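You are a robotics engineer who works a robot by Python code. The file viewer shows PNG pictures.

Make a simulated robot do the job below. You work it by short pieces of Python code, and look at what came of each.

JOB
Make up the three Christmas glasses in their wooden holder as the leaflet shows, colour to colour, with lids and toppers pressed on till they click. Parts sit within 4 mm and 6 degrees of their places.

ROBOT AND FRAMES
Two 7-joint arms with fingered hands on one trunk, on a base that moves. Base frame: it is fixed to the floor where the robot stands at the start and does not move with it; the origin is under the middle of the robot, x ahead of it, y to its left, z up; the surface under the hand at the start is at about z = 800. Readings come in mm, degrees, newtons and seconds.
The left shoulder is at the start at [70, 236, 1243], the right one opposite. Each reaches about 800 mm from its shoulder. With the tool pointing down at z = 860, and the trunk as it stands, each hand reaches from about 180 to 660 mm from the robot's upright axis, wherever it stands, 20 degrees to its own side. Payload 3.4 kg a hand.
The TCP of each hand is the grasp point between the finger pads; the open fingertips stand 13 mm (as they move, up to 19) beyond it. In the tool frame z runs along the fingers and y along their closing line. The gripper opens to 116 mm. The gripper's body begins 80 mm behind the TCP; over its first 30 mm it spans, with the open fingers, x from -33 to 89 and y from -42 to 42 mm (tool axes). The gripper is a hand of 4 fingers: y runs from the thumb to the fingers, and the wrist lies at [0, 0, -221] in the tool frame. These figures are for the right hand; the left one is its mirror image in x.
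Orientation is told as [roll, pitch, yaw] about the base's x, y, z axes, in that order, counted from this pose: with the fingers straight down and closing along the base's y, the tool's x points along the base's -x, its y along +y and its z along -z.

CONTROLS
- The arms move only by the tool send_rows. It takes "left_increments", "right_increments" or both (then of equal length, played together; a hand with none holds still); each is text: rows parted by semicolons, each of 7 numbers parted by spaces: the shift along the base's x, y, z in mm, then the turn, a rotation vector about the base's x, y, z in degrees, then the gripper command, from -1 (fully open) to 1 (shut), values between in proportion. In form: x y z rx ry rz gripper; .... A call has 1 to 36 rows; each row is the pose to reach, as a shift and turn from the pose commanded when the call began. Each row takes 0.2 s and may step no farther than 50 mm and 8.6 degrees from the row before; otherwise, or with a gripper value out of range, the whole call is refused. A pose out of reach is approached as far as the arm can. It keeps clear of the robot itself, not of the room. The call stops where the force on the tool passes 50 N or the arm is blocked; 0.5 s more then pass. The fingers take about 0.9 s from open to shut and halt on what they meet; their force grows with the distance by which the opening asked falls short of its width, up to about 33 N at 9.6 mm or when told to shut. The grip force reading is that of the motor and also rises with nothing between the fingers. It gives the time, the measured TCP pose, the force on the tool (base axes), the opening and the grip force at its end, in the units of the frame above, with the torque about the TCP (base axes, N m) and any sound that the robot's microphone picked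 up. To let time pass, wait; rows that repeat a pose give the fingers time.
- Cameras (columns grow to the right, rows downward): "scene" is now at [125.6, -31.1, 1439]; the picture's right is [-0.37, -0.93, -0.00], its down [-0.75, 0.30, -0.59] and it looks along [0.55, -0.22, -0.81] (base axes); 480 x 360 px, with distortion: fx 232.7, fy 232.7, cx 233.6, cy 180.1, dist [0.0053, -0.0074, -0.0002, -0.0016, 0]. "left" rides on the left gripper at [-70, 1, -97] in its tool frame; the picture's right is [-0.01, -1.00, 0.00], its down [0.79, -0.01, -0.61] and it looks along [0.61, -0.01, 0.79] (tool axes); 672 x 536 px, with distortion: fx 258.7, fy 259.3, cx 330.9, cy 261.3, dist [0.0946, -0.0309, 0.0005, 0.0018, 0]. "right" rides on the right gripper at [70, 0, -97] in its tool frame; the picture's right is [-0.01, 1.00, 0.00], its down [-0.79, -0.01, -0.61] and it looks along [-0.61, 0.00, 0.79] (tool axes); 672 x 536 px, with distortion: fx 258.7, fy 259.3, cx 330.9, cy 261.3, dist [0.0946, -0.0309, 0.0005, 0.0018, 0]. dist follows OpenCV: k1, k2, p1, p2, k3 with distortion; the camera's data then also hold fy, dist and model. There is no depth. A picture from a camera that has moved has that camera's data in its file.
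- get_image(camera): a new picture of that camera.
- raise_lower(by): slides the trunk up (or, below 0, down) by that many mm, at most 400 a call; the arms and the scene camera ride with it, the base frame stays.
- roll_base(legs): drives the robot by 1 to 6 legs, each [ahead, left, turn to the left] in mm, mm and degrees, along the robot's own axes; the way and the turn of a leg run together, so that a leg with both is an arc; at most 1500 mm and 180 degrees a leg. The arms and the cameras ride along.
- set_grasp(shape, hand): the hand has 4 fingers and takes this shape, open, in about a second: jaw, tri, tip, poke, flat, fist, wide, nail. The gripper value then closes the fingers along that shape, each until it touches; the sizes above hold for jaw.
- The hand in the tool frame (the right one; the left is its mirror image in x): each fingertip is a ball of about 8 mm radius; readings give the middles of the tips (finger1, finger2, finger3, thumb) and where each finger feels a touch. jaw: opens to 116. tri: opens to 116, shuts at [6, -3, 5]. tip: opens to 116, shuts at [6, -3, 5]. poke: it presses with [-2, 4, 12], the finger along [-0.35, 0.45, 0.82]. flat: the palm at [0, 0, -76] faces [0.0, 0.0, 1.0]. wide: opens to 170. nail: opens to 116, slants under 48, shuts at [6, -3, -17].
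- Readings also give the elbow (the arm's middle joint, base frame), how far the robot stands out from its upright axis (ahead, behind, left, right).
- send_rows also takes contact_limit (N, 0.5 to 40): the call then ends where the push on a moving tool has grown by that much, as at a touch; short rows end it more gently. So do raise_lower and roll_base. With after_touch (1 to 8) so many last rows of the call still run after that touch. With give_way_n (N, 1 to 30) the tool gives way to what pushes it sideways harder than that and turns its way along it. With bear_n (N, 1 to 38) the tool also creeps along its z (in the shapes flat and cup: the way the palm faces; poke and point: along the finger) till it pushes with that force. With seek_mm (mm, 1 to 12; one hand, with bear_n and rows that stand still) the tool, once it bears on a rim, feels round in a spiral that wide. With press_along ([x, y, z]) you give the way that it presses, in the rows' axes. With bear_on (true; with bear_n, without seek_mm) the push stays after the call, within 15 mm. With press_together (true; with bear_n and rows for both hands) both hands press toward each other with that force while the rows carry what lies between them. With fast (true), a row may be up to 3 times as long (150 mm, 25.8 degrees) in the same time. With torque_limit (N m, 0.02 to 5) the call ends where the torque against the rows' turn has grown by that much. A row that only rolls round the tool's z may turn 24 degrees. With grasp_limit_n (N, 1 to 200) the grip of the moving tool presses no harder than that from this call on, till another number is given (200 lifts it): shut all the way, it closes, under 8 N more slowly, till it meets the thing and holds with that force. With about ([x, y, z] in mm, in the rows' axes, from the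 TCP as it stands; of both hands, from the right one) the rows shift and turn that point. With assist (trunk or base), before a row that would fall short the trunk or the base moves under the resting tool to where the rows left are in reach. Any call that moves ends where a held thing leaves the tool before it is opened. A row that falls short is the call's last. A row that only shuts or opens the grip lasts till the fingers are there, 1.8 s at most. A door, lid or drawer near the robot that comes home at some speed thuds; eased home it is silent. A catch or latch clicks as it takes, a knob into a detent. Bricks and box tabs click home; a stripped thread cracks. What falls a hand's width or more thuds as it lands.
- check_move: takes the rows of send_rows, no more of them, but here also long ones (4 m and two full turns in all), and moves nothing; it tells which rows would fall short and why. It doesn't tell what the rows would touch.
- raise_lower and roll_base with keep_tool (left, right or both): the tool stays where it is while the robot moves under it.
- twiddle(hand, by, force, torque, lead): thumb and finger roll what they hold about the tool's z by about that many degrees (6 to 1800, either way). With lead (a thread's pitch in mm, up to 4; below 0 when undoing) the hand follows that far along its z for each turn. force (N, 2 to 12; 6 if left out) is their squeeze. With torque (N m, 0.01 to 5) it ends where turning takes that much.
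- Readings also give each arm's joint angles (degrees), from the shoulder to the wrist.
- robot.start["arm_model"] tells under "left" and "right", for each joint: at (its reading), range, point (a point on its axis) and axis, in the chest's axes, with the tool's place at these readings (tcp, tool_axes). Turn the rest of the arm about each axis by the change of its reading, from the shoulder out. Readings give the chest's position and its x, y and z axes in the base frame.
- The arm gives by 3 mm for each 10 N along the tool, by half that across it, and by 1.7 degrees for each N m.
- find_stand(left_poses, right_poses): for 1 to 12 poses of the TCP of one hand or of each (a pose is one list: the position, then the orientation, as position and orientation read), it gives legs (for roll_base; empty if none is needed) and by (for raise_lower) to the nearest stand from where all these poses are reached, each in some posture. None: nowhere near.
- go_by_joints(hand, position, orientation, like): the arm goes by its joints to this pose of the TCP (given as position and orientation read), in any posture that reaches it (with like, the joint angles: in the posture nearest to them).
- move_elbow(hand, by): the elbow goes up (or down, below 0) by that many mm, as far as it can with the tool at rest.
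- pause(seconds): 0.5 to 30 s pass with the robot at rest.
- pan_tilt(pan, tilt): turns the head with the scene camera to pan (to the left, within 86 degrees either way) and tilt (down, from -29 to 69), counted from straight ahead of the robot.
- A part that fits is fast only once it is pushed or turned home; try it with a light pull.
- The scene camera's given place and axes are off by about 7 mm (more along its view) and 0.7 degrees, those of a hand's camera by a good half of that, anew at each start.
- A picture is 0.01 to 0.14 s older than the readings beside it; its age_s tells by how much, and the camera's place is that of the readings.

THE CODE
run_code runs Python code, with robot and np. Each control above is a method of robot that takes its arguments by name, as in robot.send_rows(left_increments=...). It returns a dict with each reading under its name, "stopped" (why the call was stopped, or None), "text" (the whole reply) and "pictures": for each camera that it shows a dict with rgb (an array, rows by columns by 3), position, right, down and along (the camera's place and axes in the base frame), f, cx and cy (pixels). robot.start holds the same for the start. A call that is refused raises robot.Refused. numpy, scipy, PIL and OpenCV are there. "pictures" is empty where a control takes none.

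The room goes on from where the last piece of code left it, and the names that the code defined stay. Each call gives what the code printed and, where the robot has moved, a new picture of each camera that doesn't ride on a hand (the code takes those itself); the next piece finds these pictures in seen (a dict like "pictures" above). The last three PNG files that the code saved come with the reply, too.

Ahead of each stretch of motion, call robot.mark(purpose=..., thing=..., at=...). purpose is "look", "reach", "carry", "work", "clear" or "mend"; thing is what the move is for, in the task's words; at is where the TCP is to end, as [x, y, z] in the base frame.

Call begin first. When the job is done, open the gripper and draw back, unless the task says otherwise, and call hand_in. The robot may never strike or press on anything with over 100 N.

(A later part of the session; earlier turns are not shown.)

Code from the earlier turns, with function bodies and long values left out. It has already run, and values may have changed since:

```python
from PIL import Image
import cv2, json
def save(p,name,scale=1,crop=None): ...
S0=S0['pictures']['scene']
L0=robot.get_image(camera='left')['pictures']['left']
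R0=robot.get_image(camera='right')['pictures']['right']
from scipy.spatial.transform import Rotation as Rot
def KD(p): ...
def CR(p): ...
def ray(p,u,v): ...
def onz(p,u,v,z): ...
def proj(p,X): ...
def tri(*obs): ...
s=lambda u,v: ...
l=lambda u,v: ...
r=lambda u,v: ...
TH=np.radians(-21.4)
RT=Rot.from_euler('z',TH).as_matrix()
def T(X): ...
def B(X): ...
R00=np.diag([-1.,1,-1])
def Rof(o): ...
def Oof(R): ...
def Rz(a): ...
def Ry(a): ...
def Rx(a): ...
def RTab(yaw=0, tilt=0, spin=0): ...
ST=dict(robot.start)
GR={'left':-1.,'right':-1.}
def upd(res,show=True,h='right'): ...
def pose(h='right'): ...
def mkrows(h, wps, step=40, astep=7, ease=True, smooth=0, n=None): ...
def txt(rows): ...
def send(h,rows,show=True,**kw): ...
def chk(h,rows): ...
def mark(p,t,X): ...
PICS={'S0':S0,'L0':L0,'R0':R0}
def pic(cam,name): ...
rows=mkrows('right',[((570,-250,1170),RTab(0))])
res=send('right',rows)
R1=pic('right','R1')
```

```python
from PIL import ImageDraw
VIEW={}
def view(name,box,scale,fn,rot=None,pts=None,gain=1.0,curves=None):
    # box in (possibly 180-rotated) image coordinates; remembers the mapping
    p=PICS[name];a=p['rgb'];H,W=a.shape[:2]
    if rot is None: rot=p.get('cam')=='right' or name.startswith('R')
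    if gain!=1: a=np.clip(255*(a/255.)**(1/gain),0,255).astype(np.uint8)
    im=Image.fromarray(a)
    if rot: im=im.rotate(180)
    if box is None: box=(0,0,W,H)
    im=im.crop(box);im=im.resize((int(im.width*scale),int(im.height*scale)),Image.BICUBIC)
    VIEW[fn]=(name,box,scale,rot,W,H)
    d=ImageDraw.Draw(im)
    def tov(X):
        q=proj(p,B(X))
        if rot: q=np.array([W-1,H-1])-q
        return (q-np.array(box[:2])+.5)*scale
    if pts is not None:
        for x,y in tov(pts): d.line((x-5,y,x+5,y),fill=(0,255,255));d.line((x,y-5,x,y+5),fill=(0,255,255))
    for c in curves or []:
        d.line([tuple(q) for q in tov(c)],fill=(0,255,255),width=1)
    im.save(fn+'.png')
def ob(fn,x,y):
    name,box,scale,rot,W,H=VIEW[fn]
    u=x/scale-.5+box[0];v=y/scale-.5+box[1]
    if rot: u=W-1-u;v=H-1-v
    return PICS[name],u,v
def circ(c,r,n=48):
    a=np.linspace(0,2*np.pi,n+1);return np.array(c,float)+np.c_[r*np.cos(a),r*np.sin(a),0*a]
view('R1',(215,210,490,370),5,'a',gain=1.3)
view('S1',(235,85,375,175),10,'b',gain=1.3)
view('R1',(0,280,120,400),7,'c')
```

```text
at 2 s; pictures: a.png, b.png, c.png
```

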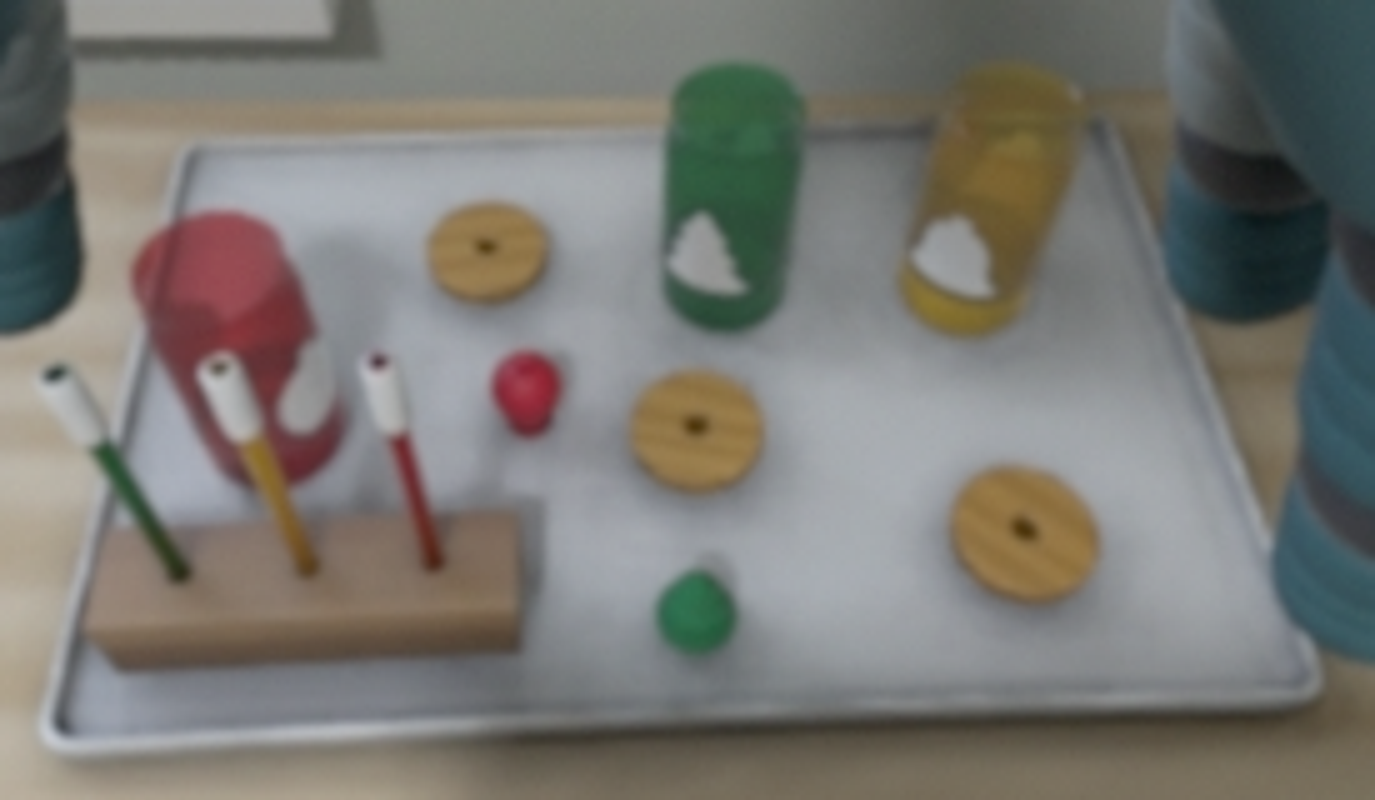

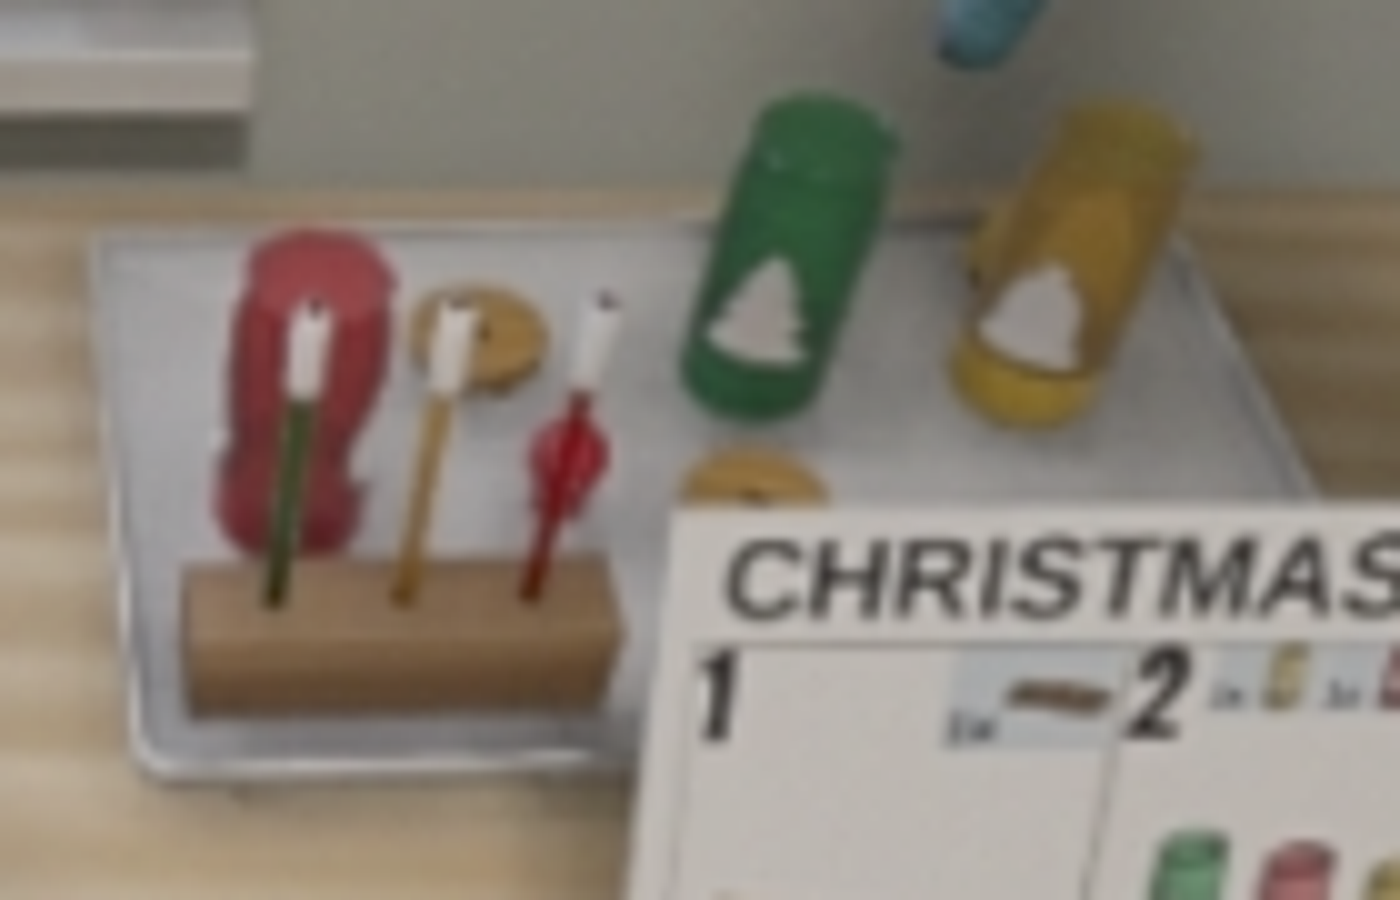

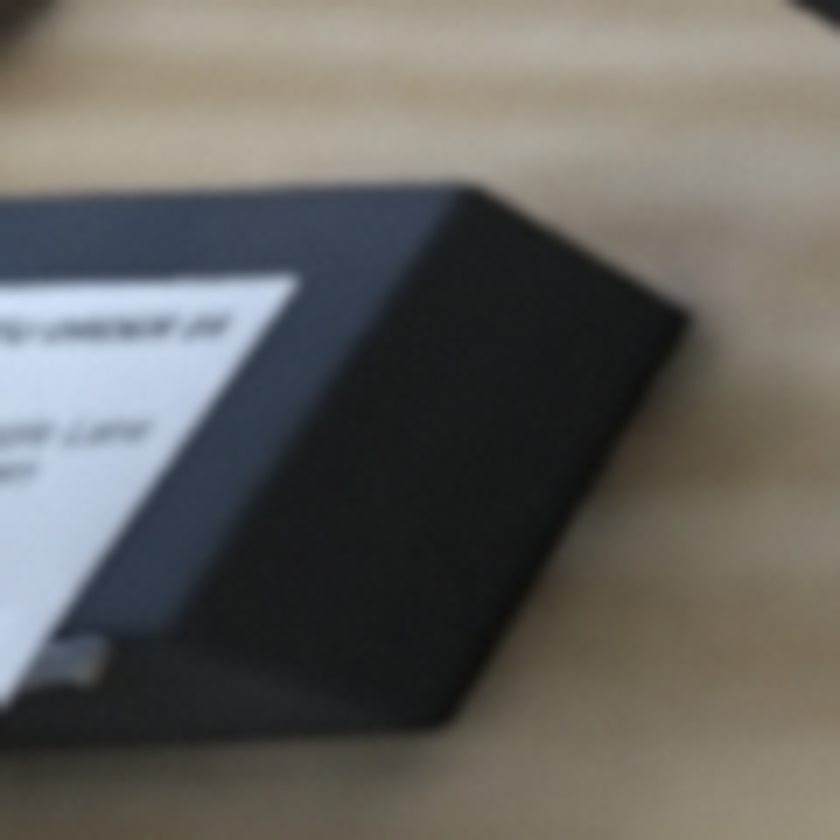

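```python
np.set_printoptions(precision=1,suppress=True,linewidth=160)
def tt(*o):
    X,e=tri(*o);return T(X),e
def oz(fn,x,y,z): return T(onz(*ob(fn,x,y),z))
for n,a,b in [('lidA',(487,246),(480,331)),('lidB',(696,425),(757,497)),('sg top',(55,374),(316,303)),('sy top',(217,367),(460,302)),('sr top',(378,361),(606,300)),('sg bot',(180,575),(273,601)),('sy bot',(306,570),(402,600)),('sr bot',(433,565),(529,595)),('red top',(527,384),(568,455)),('G rim',(738,106),(826,133)),('Y rim',(1018,107),(1130,140)),('R rim',(213,268),(322,275)),('treetip',(703,210),(780,255))]:
    print(n,tt(ob('a',*a),ob('b',*b)))
print('lids',[oz('a',*q,818) for q in [(487,246),(696,425),(1023,528)]], np.linalg.norm(oz('a',631,427,818)-oz('a',764,427,818)))
print('toppers',oz('a',527,384,835),oz('a',697,614,825),oz('a',1012,165,830),np.linalg.norm(oz('a',492,384,835)-oz('a',562,384,835)))
print('glass base',oz('a',724,288,803),oz('a',962,293,803),oz('a',278,438,803))
print('tray',[oz('a',*q,812) for q in [(45,748),(1320,700),(1110,120),(185,147)]])
print('printer',oz('c',690,318,800),oz('c',445,722,800),tt(ob('c',470,187),s(527,398)))
print('leaflet',tt((R1,671-361/2,535-869/2),s(907,405),r(745,634)))
```

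```text
lidA (array([ 880.9, -185.2,  825.9]), array([4.3, 4.3]))
lidB (array([ 777.5, -274.7,  834.1]), array([3.1, 3.1]))
sg top (array([712.1, -88. , 972.5]), array([5.1, 5.1]))
sy top (array([ 712.2, -132.4,  973.6]), array([4.4, 4.4]))
sr top (array([ 711.7, -177.3,  975.2]), array([4., 4.]))
sg bot (array([712.5, -87.2, 844.4]), array([3.9, 3.9]))
sy bot (array([ 711.5, -132.3,  846.6]), array([3.2, 3.2]))
sr bot (array([ 711.5, -177.2,  848.8]), array([3.4, 3.4]))
red top (array([ 798.3, -206.6,  835.3]), array([3.7, 3.7]))
G rim (array([ 858.1, -289.8,  932.1]), array([4.9, 4.9]))
Y rim (array([ 836.2, -387. ,  947. ]), array([2.5, 2.5]))
R rim (array([ 793.2, -103. ,  920.1]), array([5.2, 5.2]))
treetip (array([ 835.5, -277.5,  898. ]), array([3.6, 3.6]))
lids [array([ 882.8, -186.7,  818. ]), array([ 785. , -277.8,  818. ]), array([ 736.6, -401.9,  818. ])] 54.68170556412804
toppers [ 794.9 -209.   835. ] [ 699.3 -273.9  825. ] [ 917.4 -429.5  830. ] 28.34512874189649
glass base [ 868.6 -295.   803. ] [ 863.8 -403.2  803. ] [ 791.2 -102.8  803. ]
tray [array([661.1, -45.5, 812. ]), array([ 671.8, -493.7,  812. ]), array([ 963.6, -490.1,  812. ]), array([952.7, -36.6, 812. ])]
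printer [738.9 206.8 800. ] [636.  206.4 800. ] (array([747.6, 218.8, 866.2]), array([6.3, 6.3]))
leaflet (array([ 523.6, -142.3, 1064.9]), array([0.9, 4. , 3.5]))
at 2 s; pictures: none, as the robot has not moved
```

```python
mark('look','room for the base beside the table',T(ST['right_position']))
res=upd(robot.pan_tilt(pan=-86,tilt=20))
S2=pic('scene','S2')
view('S2',None,3,'a',pts=[(-51,-704,z) for z in range(0,2000,200)])
```

```text
t 3.5 stopped: None
  right T [ 569.4 -247.9 1171.2] ori [0.0, 0.1, -21.7] F [0.4, 0.0, -0.5] Tq [0.01, -0.04, -0.01] gap 115.8 grip 0.1
  joints [94.0, 74.7, -68.3, 91.8, -88.0, 115.5, 129.4] elbowT [ 333. -396. 1263.]
at 3 s; pictures: scene, a.png
```

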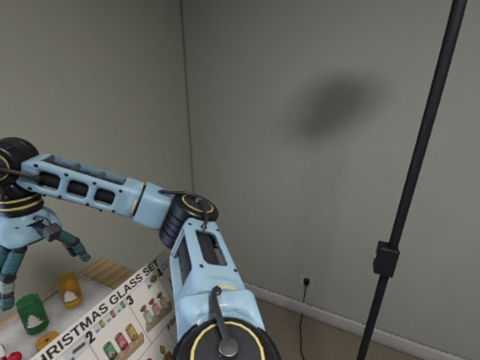

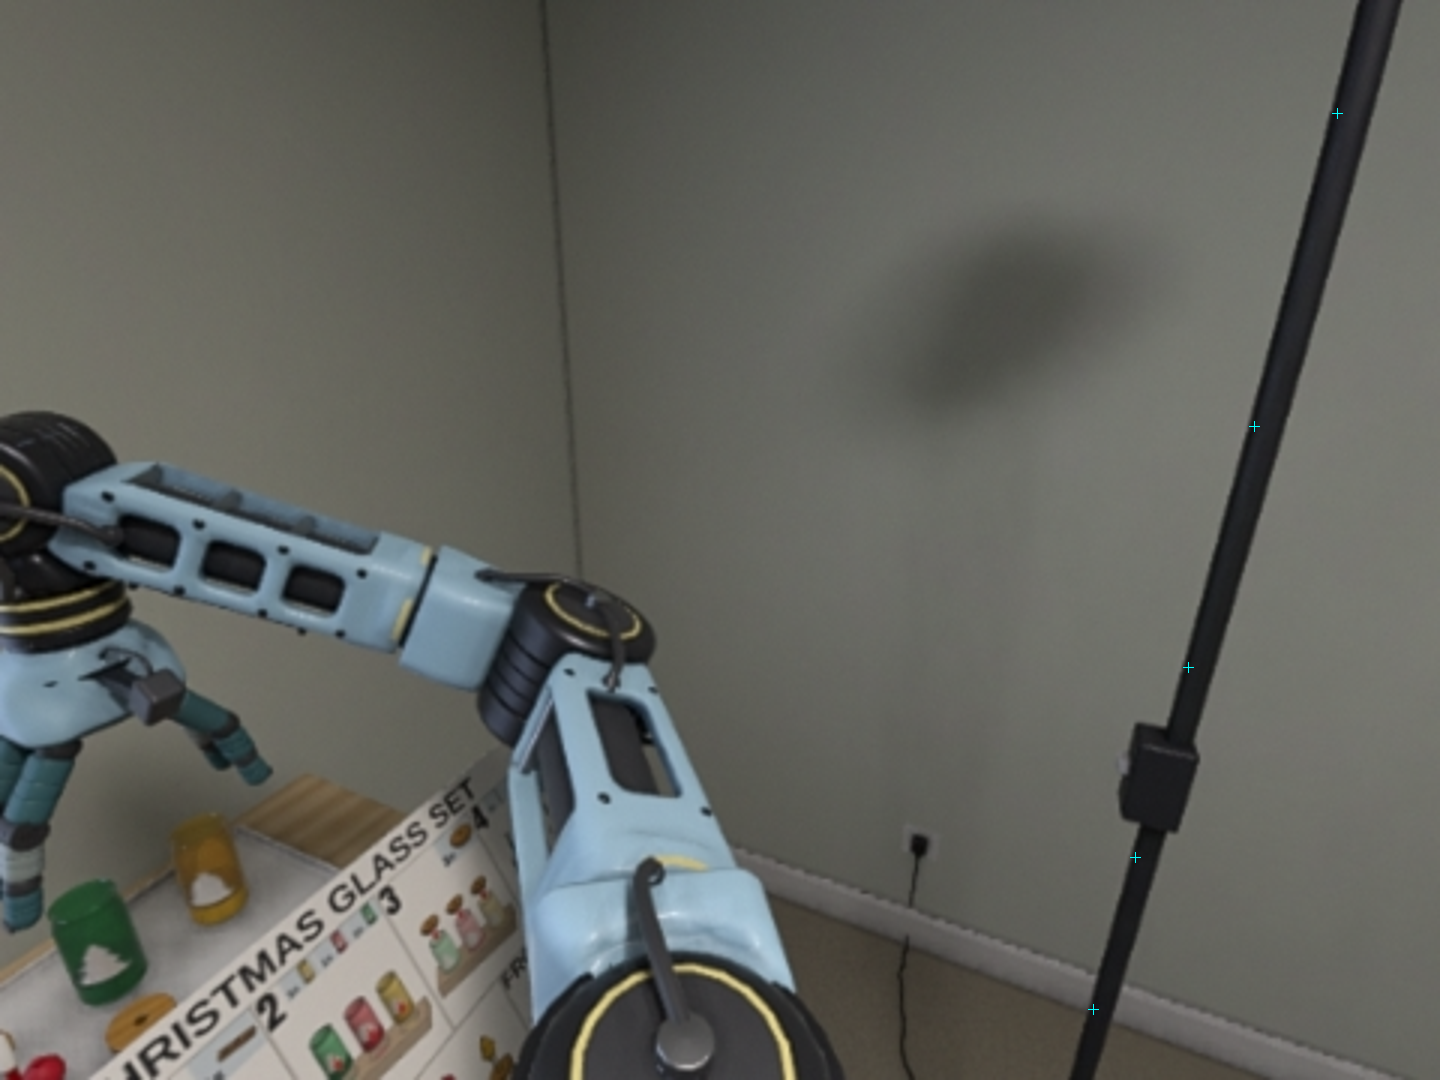

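```python
x0,y0,h0=ST['robot x, y, heading']
goal=B((82,-258,0));hg=82-21.4
dth=hg-h0
d=Rz(-h0)@(goal-np.array([x0,y0,0]))
v=Rz(-dth/2)@d/np.sinc(np.radians(dth/2)/np.pi)
print(v,dth)
mark('reach','glasses on the tray',(578,122,1170))
res=upd(robot.roll_base(legs=[[float(v[0]),float(v[1]),float(dth)]]))
print(res['text'])
x,y,h=ST['robot x, y, heading'];print('base T',T((x,y,0)),h+21.4)
R2=pic('right','R2');L2=pic('left','L2');S3=pic('scene','S3')
view('R2',None,2,'a');view('L2',None,2,'b');view('S3',None,3,'c')
```

```text
[-157.6 -235.9    0. ] 60.4
t 6.7 stopped: None
  right T [ 578.9  119.7 1170.3] ori [0.0, 0.2, 39.4] F [-0.2, 0.0, 0.1] Tq [0.01, 0.0, -0.01] gap 115.8 grip 0.0
  joints [94.0, 74.6, -68.3, 91.8, -88.0, 115.5, 129.4] elbowT [ 599. -156. 1260.]
t: 6.7
left_position: [228.2, 61.1, 1125.4]
left_orientation: [0.1, 0.1, 61.0]
left_force: [1.3, 0.5, 0.3]
left_wrist_torque: [0.02, 0.0, 0.05]
left_finger_gap: 115.7
left_finger_force: 0.0
left_shape: jaw
left_fingertips: [[-18.6, 66.1, 5.3], [18.7, 65.8, 5.6], [19.5, -66.2, 5.1], [-19.4, -65.9, 5.1]]
left_joint angles: [98.2, 7.2, -80.4, 88.9, -82.0, 100.6, -6.9]
left_elbow: [-60.5, 146.6, 1286.9]
right_position: [582.7, -99.8, 1170.3]
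right_orientation: [0.0, 0.2, 39.4]
right_force: [-0.2, 0.0, 0.1]
right_wrist_torque: [0.01, 0.0, -0.01]
right_finger_gap: 115.8
right_finger_force: 0.0
right_shape: jaw
right_fingertips: [[19.0, 66.2, 4.6], [-19.3, 66.4, 5.1], [-19.6, -66.7, 5.3], [19.4, -65.6, 5.1]]
right_joint angles: [94.0, 74.6, -68.3, 91.8, -88.0, 115.5, 129.4]
right_elbow: [501.0, -364.3, 1260.1]
trunk travel left (down, up): [-751.0, 189.0]
robot x, y, heading: [-15.1, -273.9, 61.2]
stands out: [504.0, 263.0, 301.0, 555.0]
chest position: [-10.6, -269.1, 1243.9]
chest axes: [[0.4852, 0.8744, -0.0029], [-0.8744, 0.4852, 0.0011], [0.0024, 0.002, 1.0]]
head pan, tilt: [-85.9, 20.0]
base T [  85.9 -260.5    0. ] 82.6
at 7 s; pictures: scene, a.png, b.png, c.png
```

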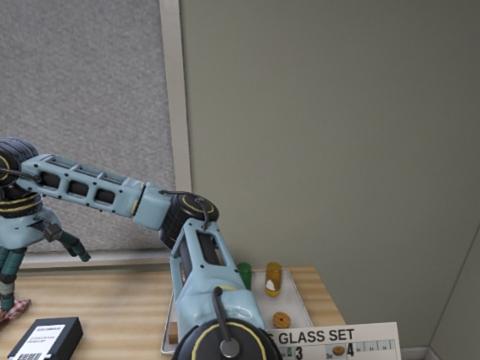

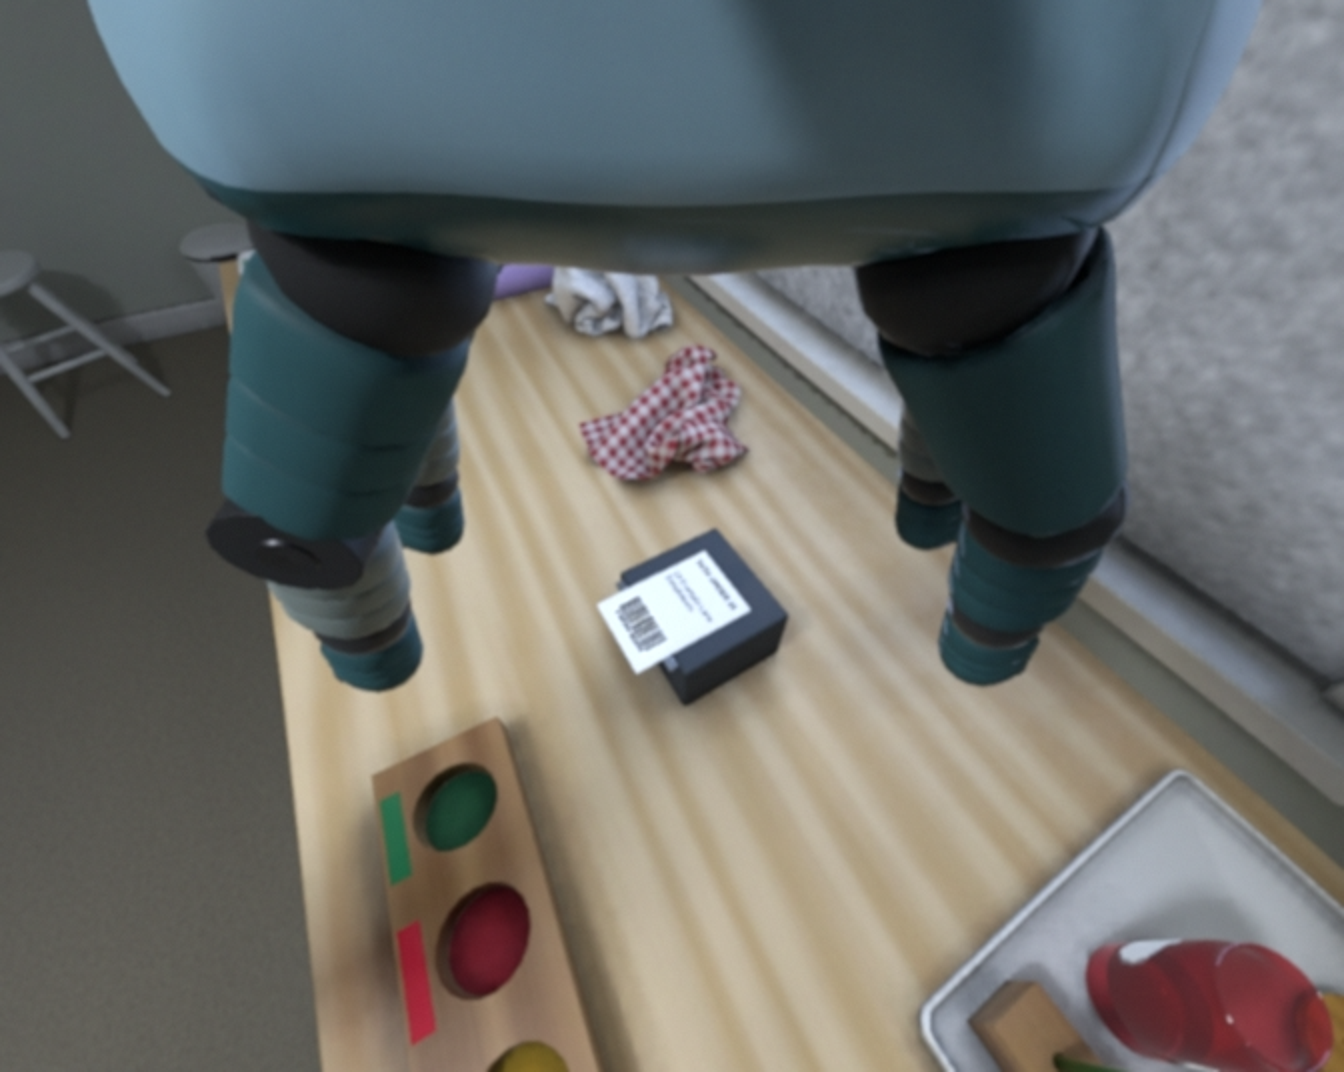

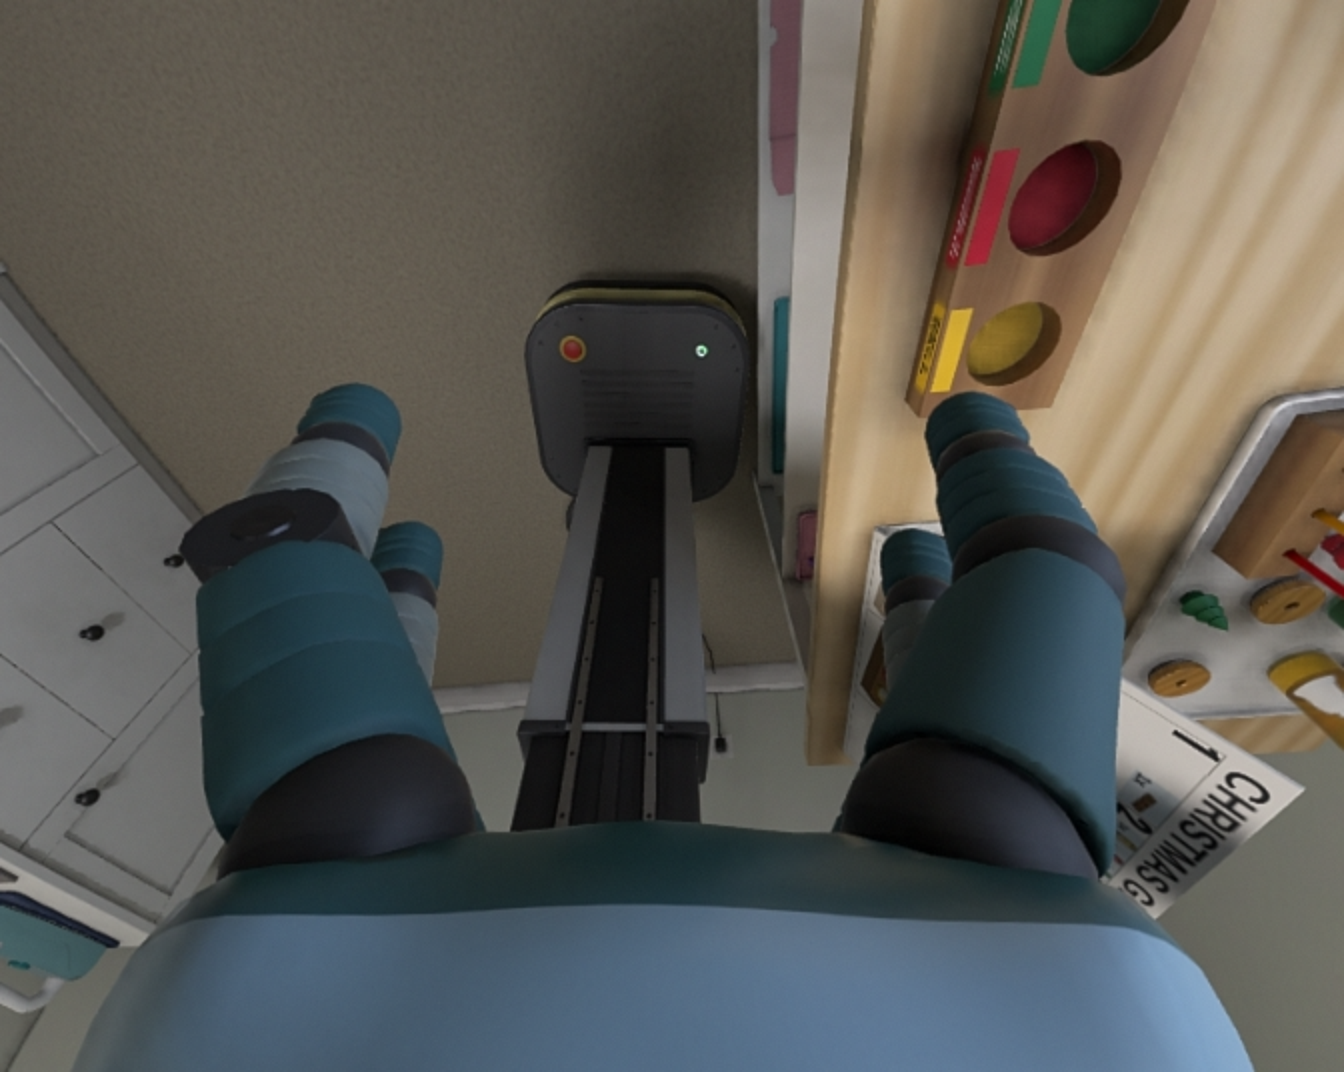

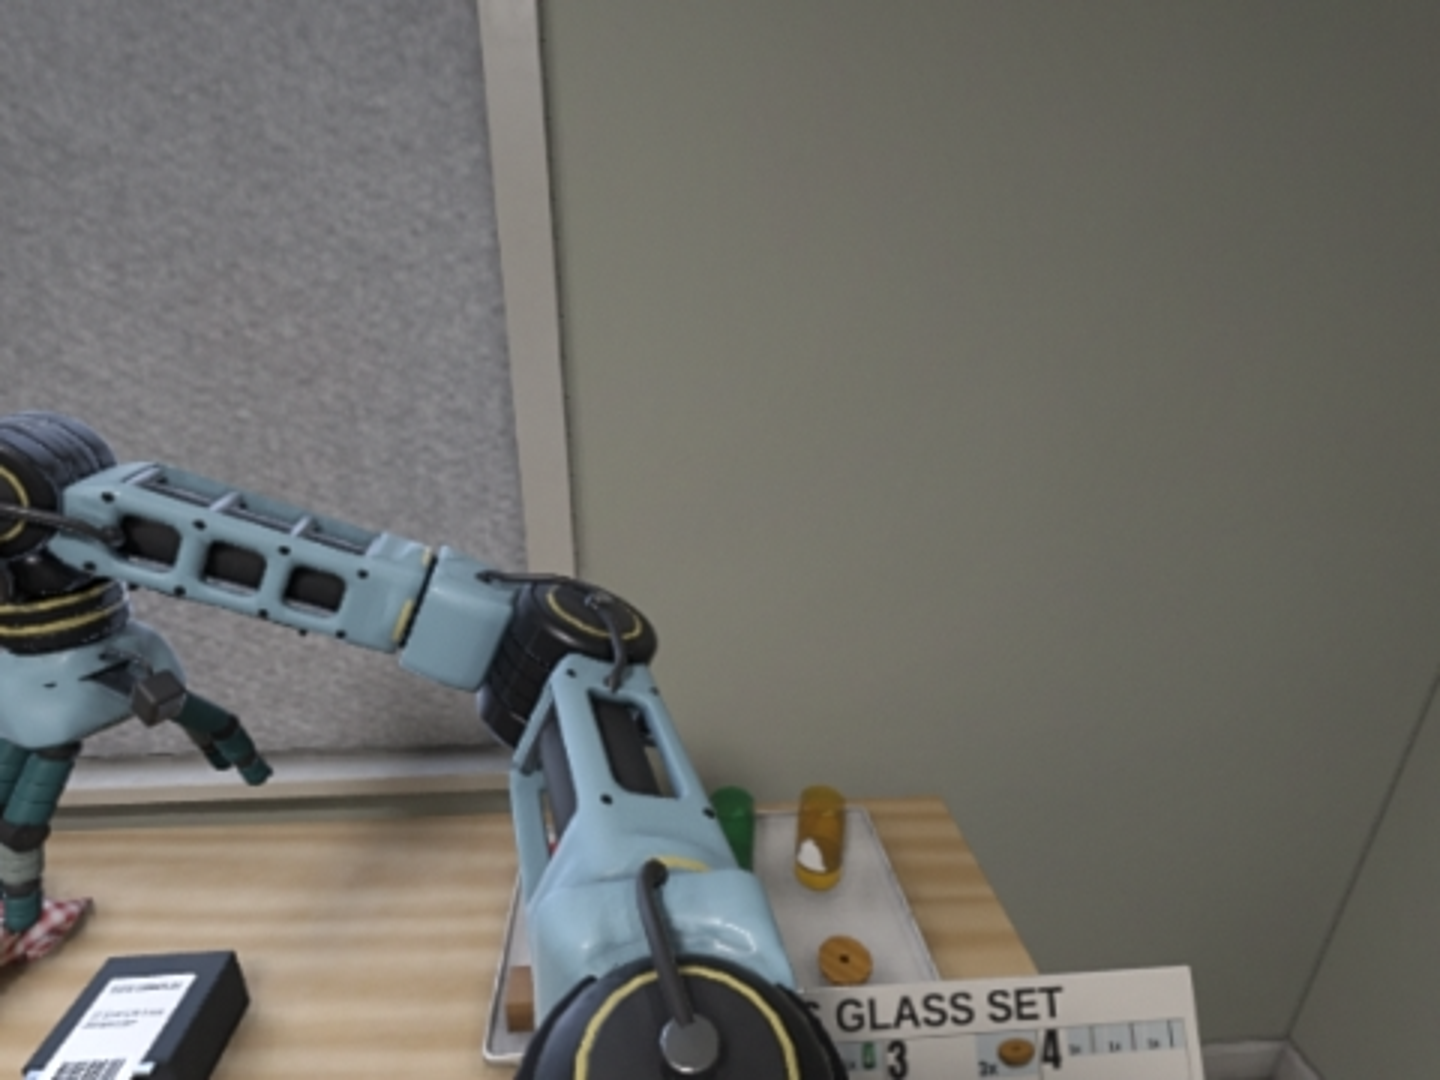

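```python
AM=robot.start['arm_model']
def fk(h,q,st=None):
    st=st or ST;m=AM[h];R=np.eye(3);t=np.zeros(3);pts=[]
    for i in range(7):
        p=np.array(m['point'][i]);a=np.array(m['axis'][i]);a=a/np.linalg.norm(a)
        pts.append(R@p+t)
        Ri=Rot.from_rotvec(a*np.radians(q[i]-m['at'][i])).as_matrix()
        t=t+R@(p-Ri@p);R=R@Ri
    pts.append(R@np.array(m['tcp'])+t)
    C=np.array(st['chest axes']).T;c=np.array(st['chest position'])
    return np.array([c+C@p for p in pts]),C@R@np.array(m['tool_axes']).T
P,Rr=fk('right',ST['right_joint angles']);print(T(P),Oof(Rr))
def send2(rl,rr,show=True,**kw):
    res=robot.send_rows(left_increments=txt(rl),right_increments=txt(rr),**kw);GR['left']=float(rl[-1][6]);GR['right']=float(rr[-1][6]);return upd(res,show)
rl=mkrows('left',[((270,140,1040),RTab(0,50,180))],n=17)
rr=mkrows('right',[((760,-140,1100),None),((866,-294,1005),RTab(65))],n=17,smooth=1.5)
c=robot.check_move(left_increments=txt(rl),right_increments=txt(rr));print(c['text'])
print(rl[-1],rr[-1])
```

```text
[[ 263.  -209.8 1244. ]
 [ 329.3 -218.7 1244. ]
 [ 410.6 -207.6 1245.6]
 [ 596.6 -156.2 1261.6]
 [ 609.3  -65.3 1304.2]
 [ 576.1  118.1 1392.9]
 [ 576.1  118.  1337.9]
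 [ 576.3  118.  1171.5]] [-0.1  0.  39.4]
every row is in reach
left fingertips at the last pose, as now bent (base frame): [[270.0, -28.0, 1023.0], [293.0, -37.0, 1052.0], [341.0, 86.0, 1052.0], [318.0, 95.0, 1023.0]]
right fingertips at the last pose, as now bent (base frame): [[638.0, -556.0, 1001.0], [666.0, -530.0, 1001.0], [757.0, -626.0, 1001.0], [729.0, -652.0, 1001.0]]
[ 74.3 -29.3 -85.4 -52.7 -19.1  90.8  -1. ] [ 116.3 -489.9 -165.3    0.1   -0.1    4.2   -1. ]
at 7 s; pictures: scene
```

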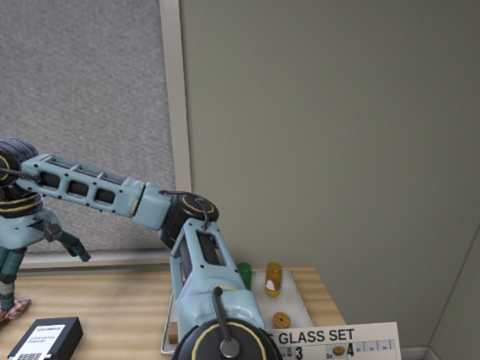

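```python
mark('reach','green glass',(866,-294,1005))
send2(rl,rr)
upd(robot.pan_tilt(pan=-45,tilt=52),False)
print(T(ST['left_position']),ST['left_orientation'],ST['left_joint angles'],ST['chest position'])
R3=pic('right','R3');L3=pic('left','L3');S4=pic('scene','S4')
view('R3',None,2,'a');view('L3',None,2,'b',rot=True);view('S4',None,3,'c')
```

```text
t 11.3 stopped: None
  right T [ 865.7 -296.3 1006. ] ori [0.1, -0.3, 43.6] F [0.1, 0.1, -0.1] Tq [-0.01, 0.0, 0.0] gap 115.8 grip 0.0
  joints [86.1, 119.0, -93.9, 54.2, -84.0, 85.0, 42.3] elbowT [ 565. -359. 1250.]
   left joints allow a turn about the tool's z of : [260.0, -110.0]
   right joints allow a turn about the tool's z of : [130.0, -210.0]
[ 271.3  138.3 1041. ] [0.4, 49.8, 158.7] [69.2, 26.6, -79.8, 108.7, -104.1, 46.5, 85.8] [-10.7, -272.3, 1247.2]
at 13 s; pictures: scene, a.png, b.png, c.png
```

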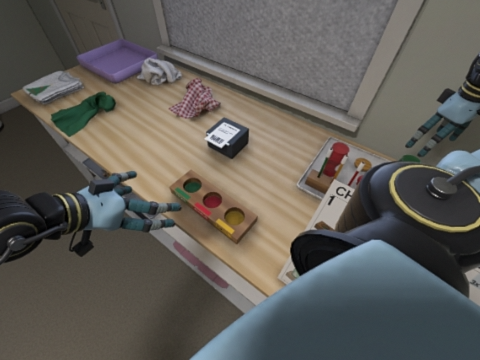

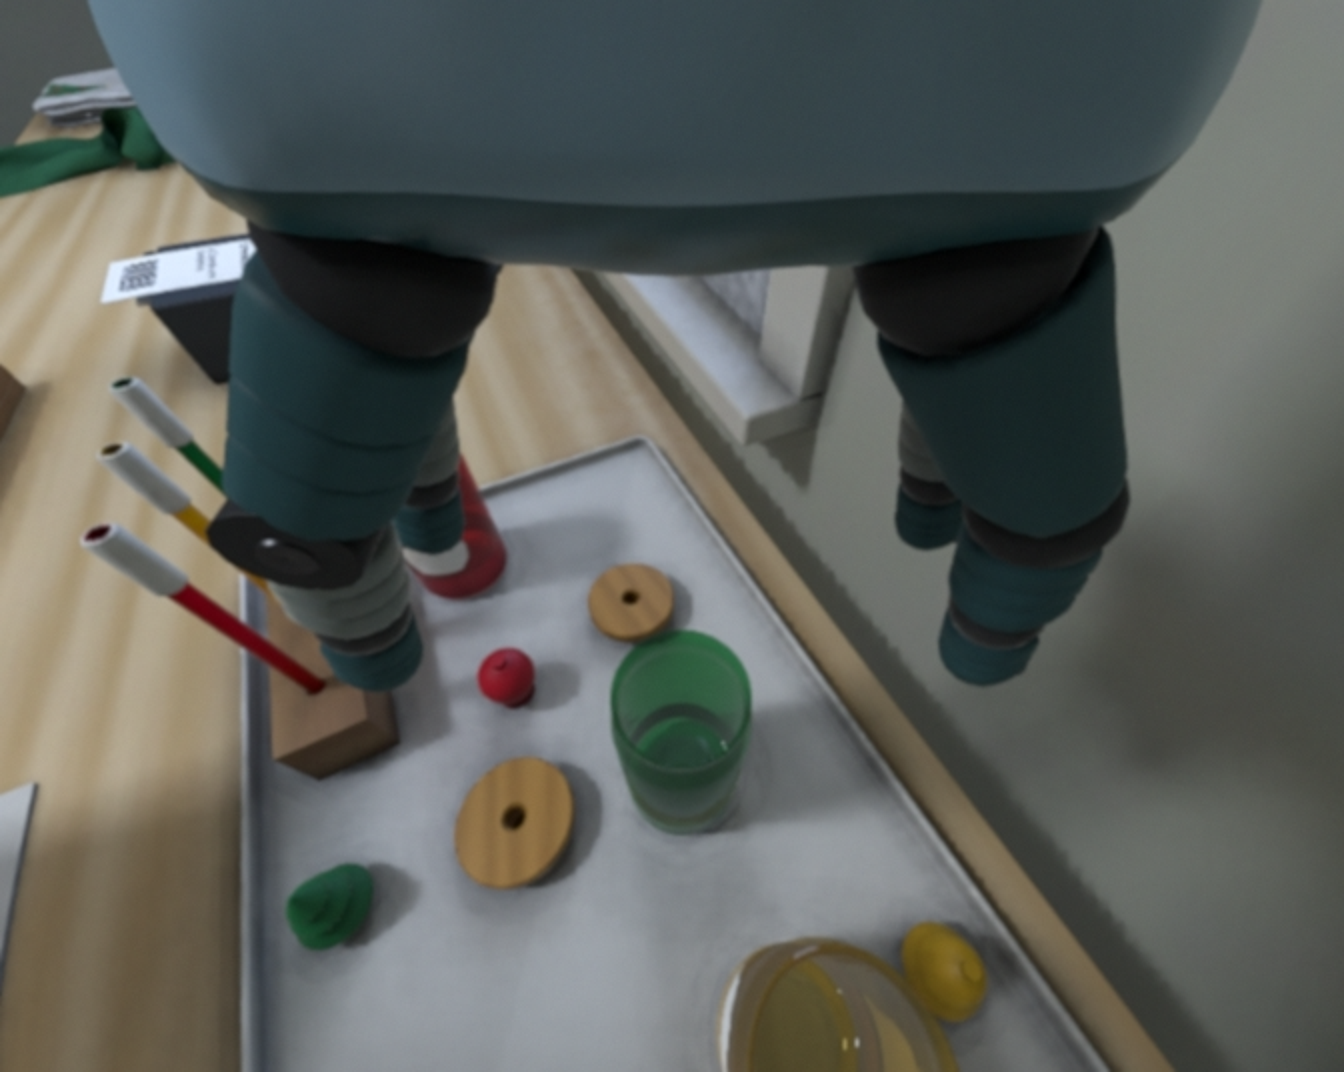

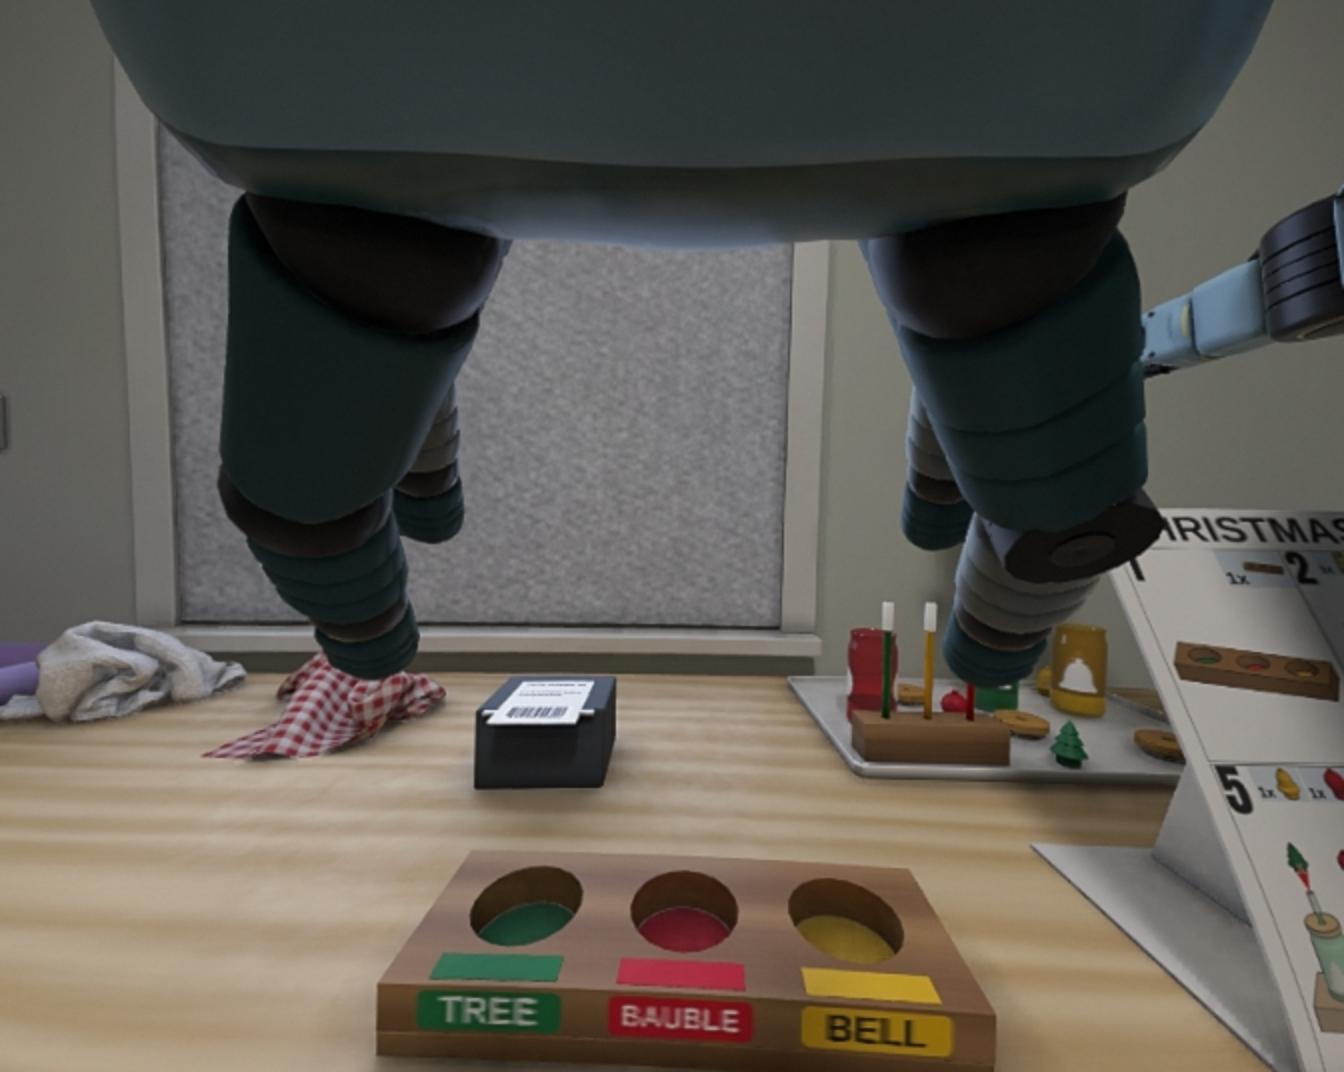

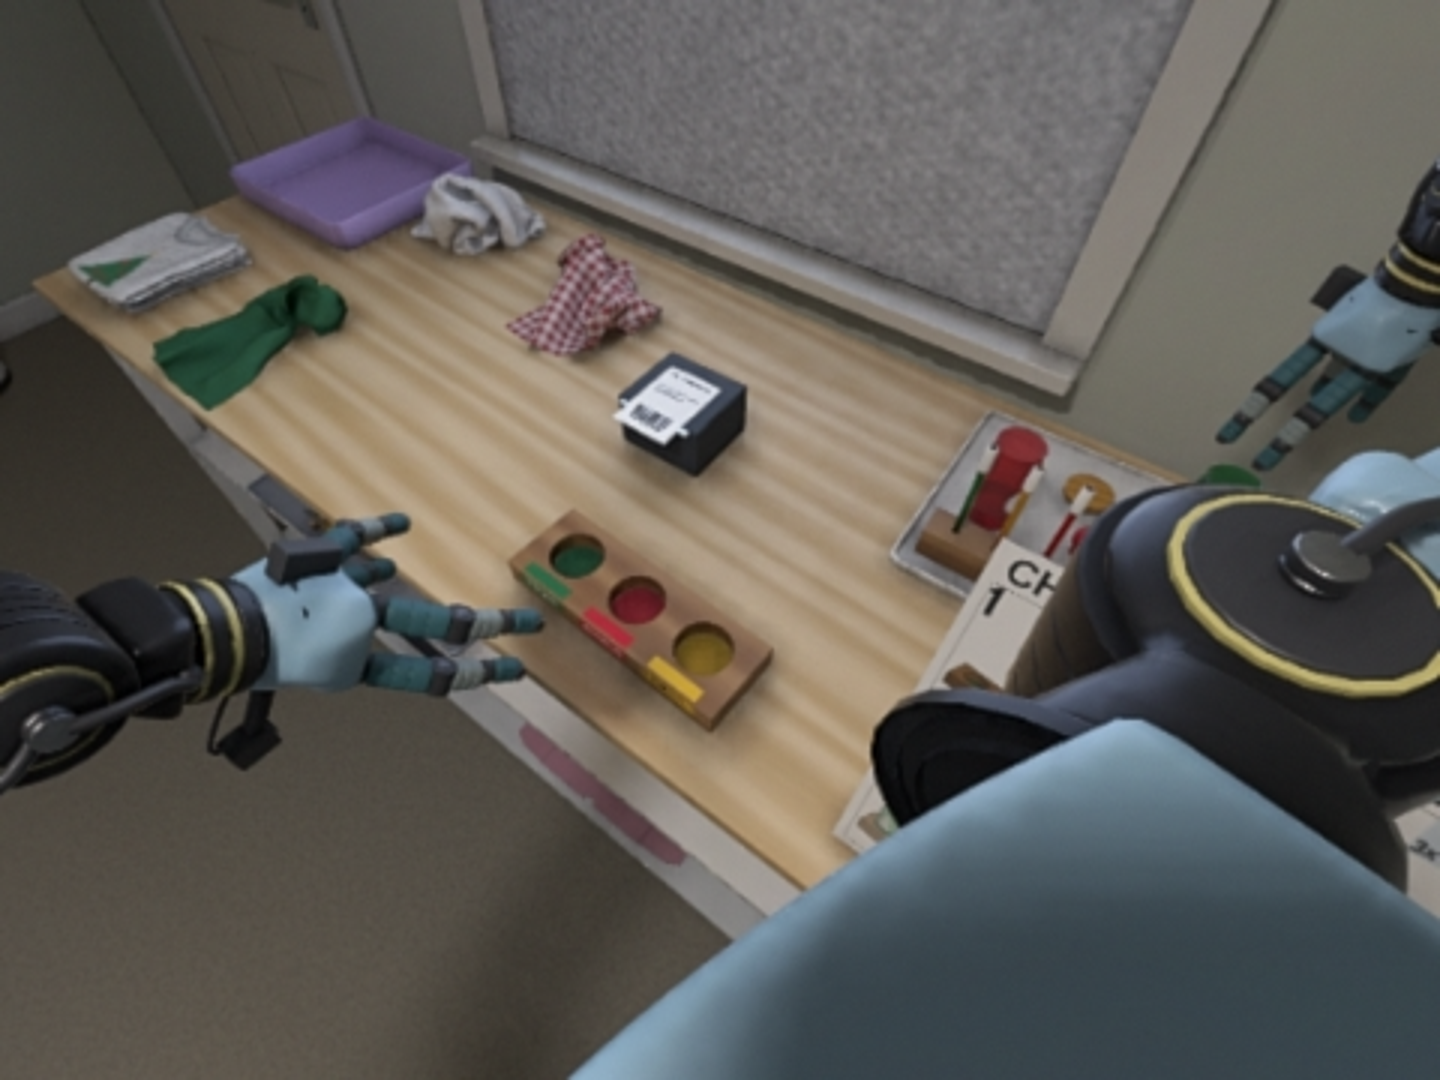

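```python
view('L3',(180,415,505,536),4.5,'a',rot=True,gain=1.2)
view('L3',(385,290,605,400),6.5,'b',rot=True,gain=1.3)
view('R3',(30,170,400,500),3.5,'c',gain=1.2)
VA=dict(VIEW)
```

```text
at 13 s; pictures: a.png, b.png, c.png
```

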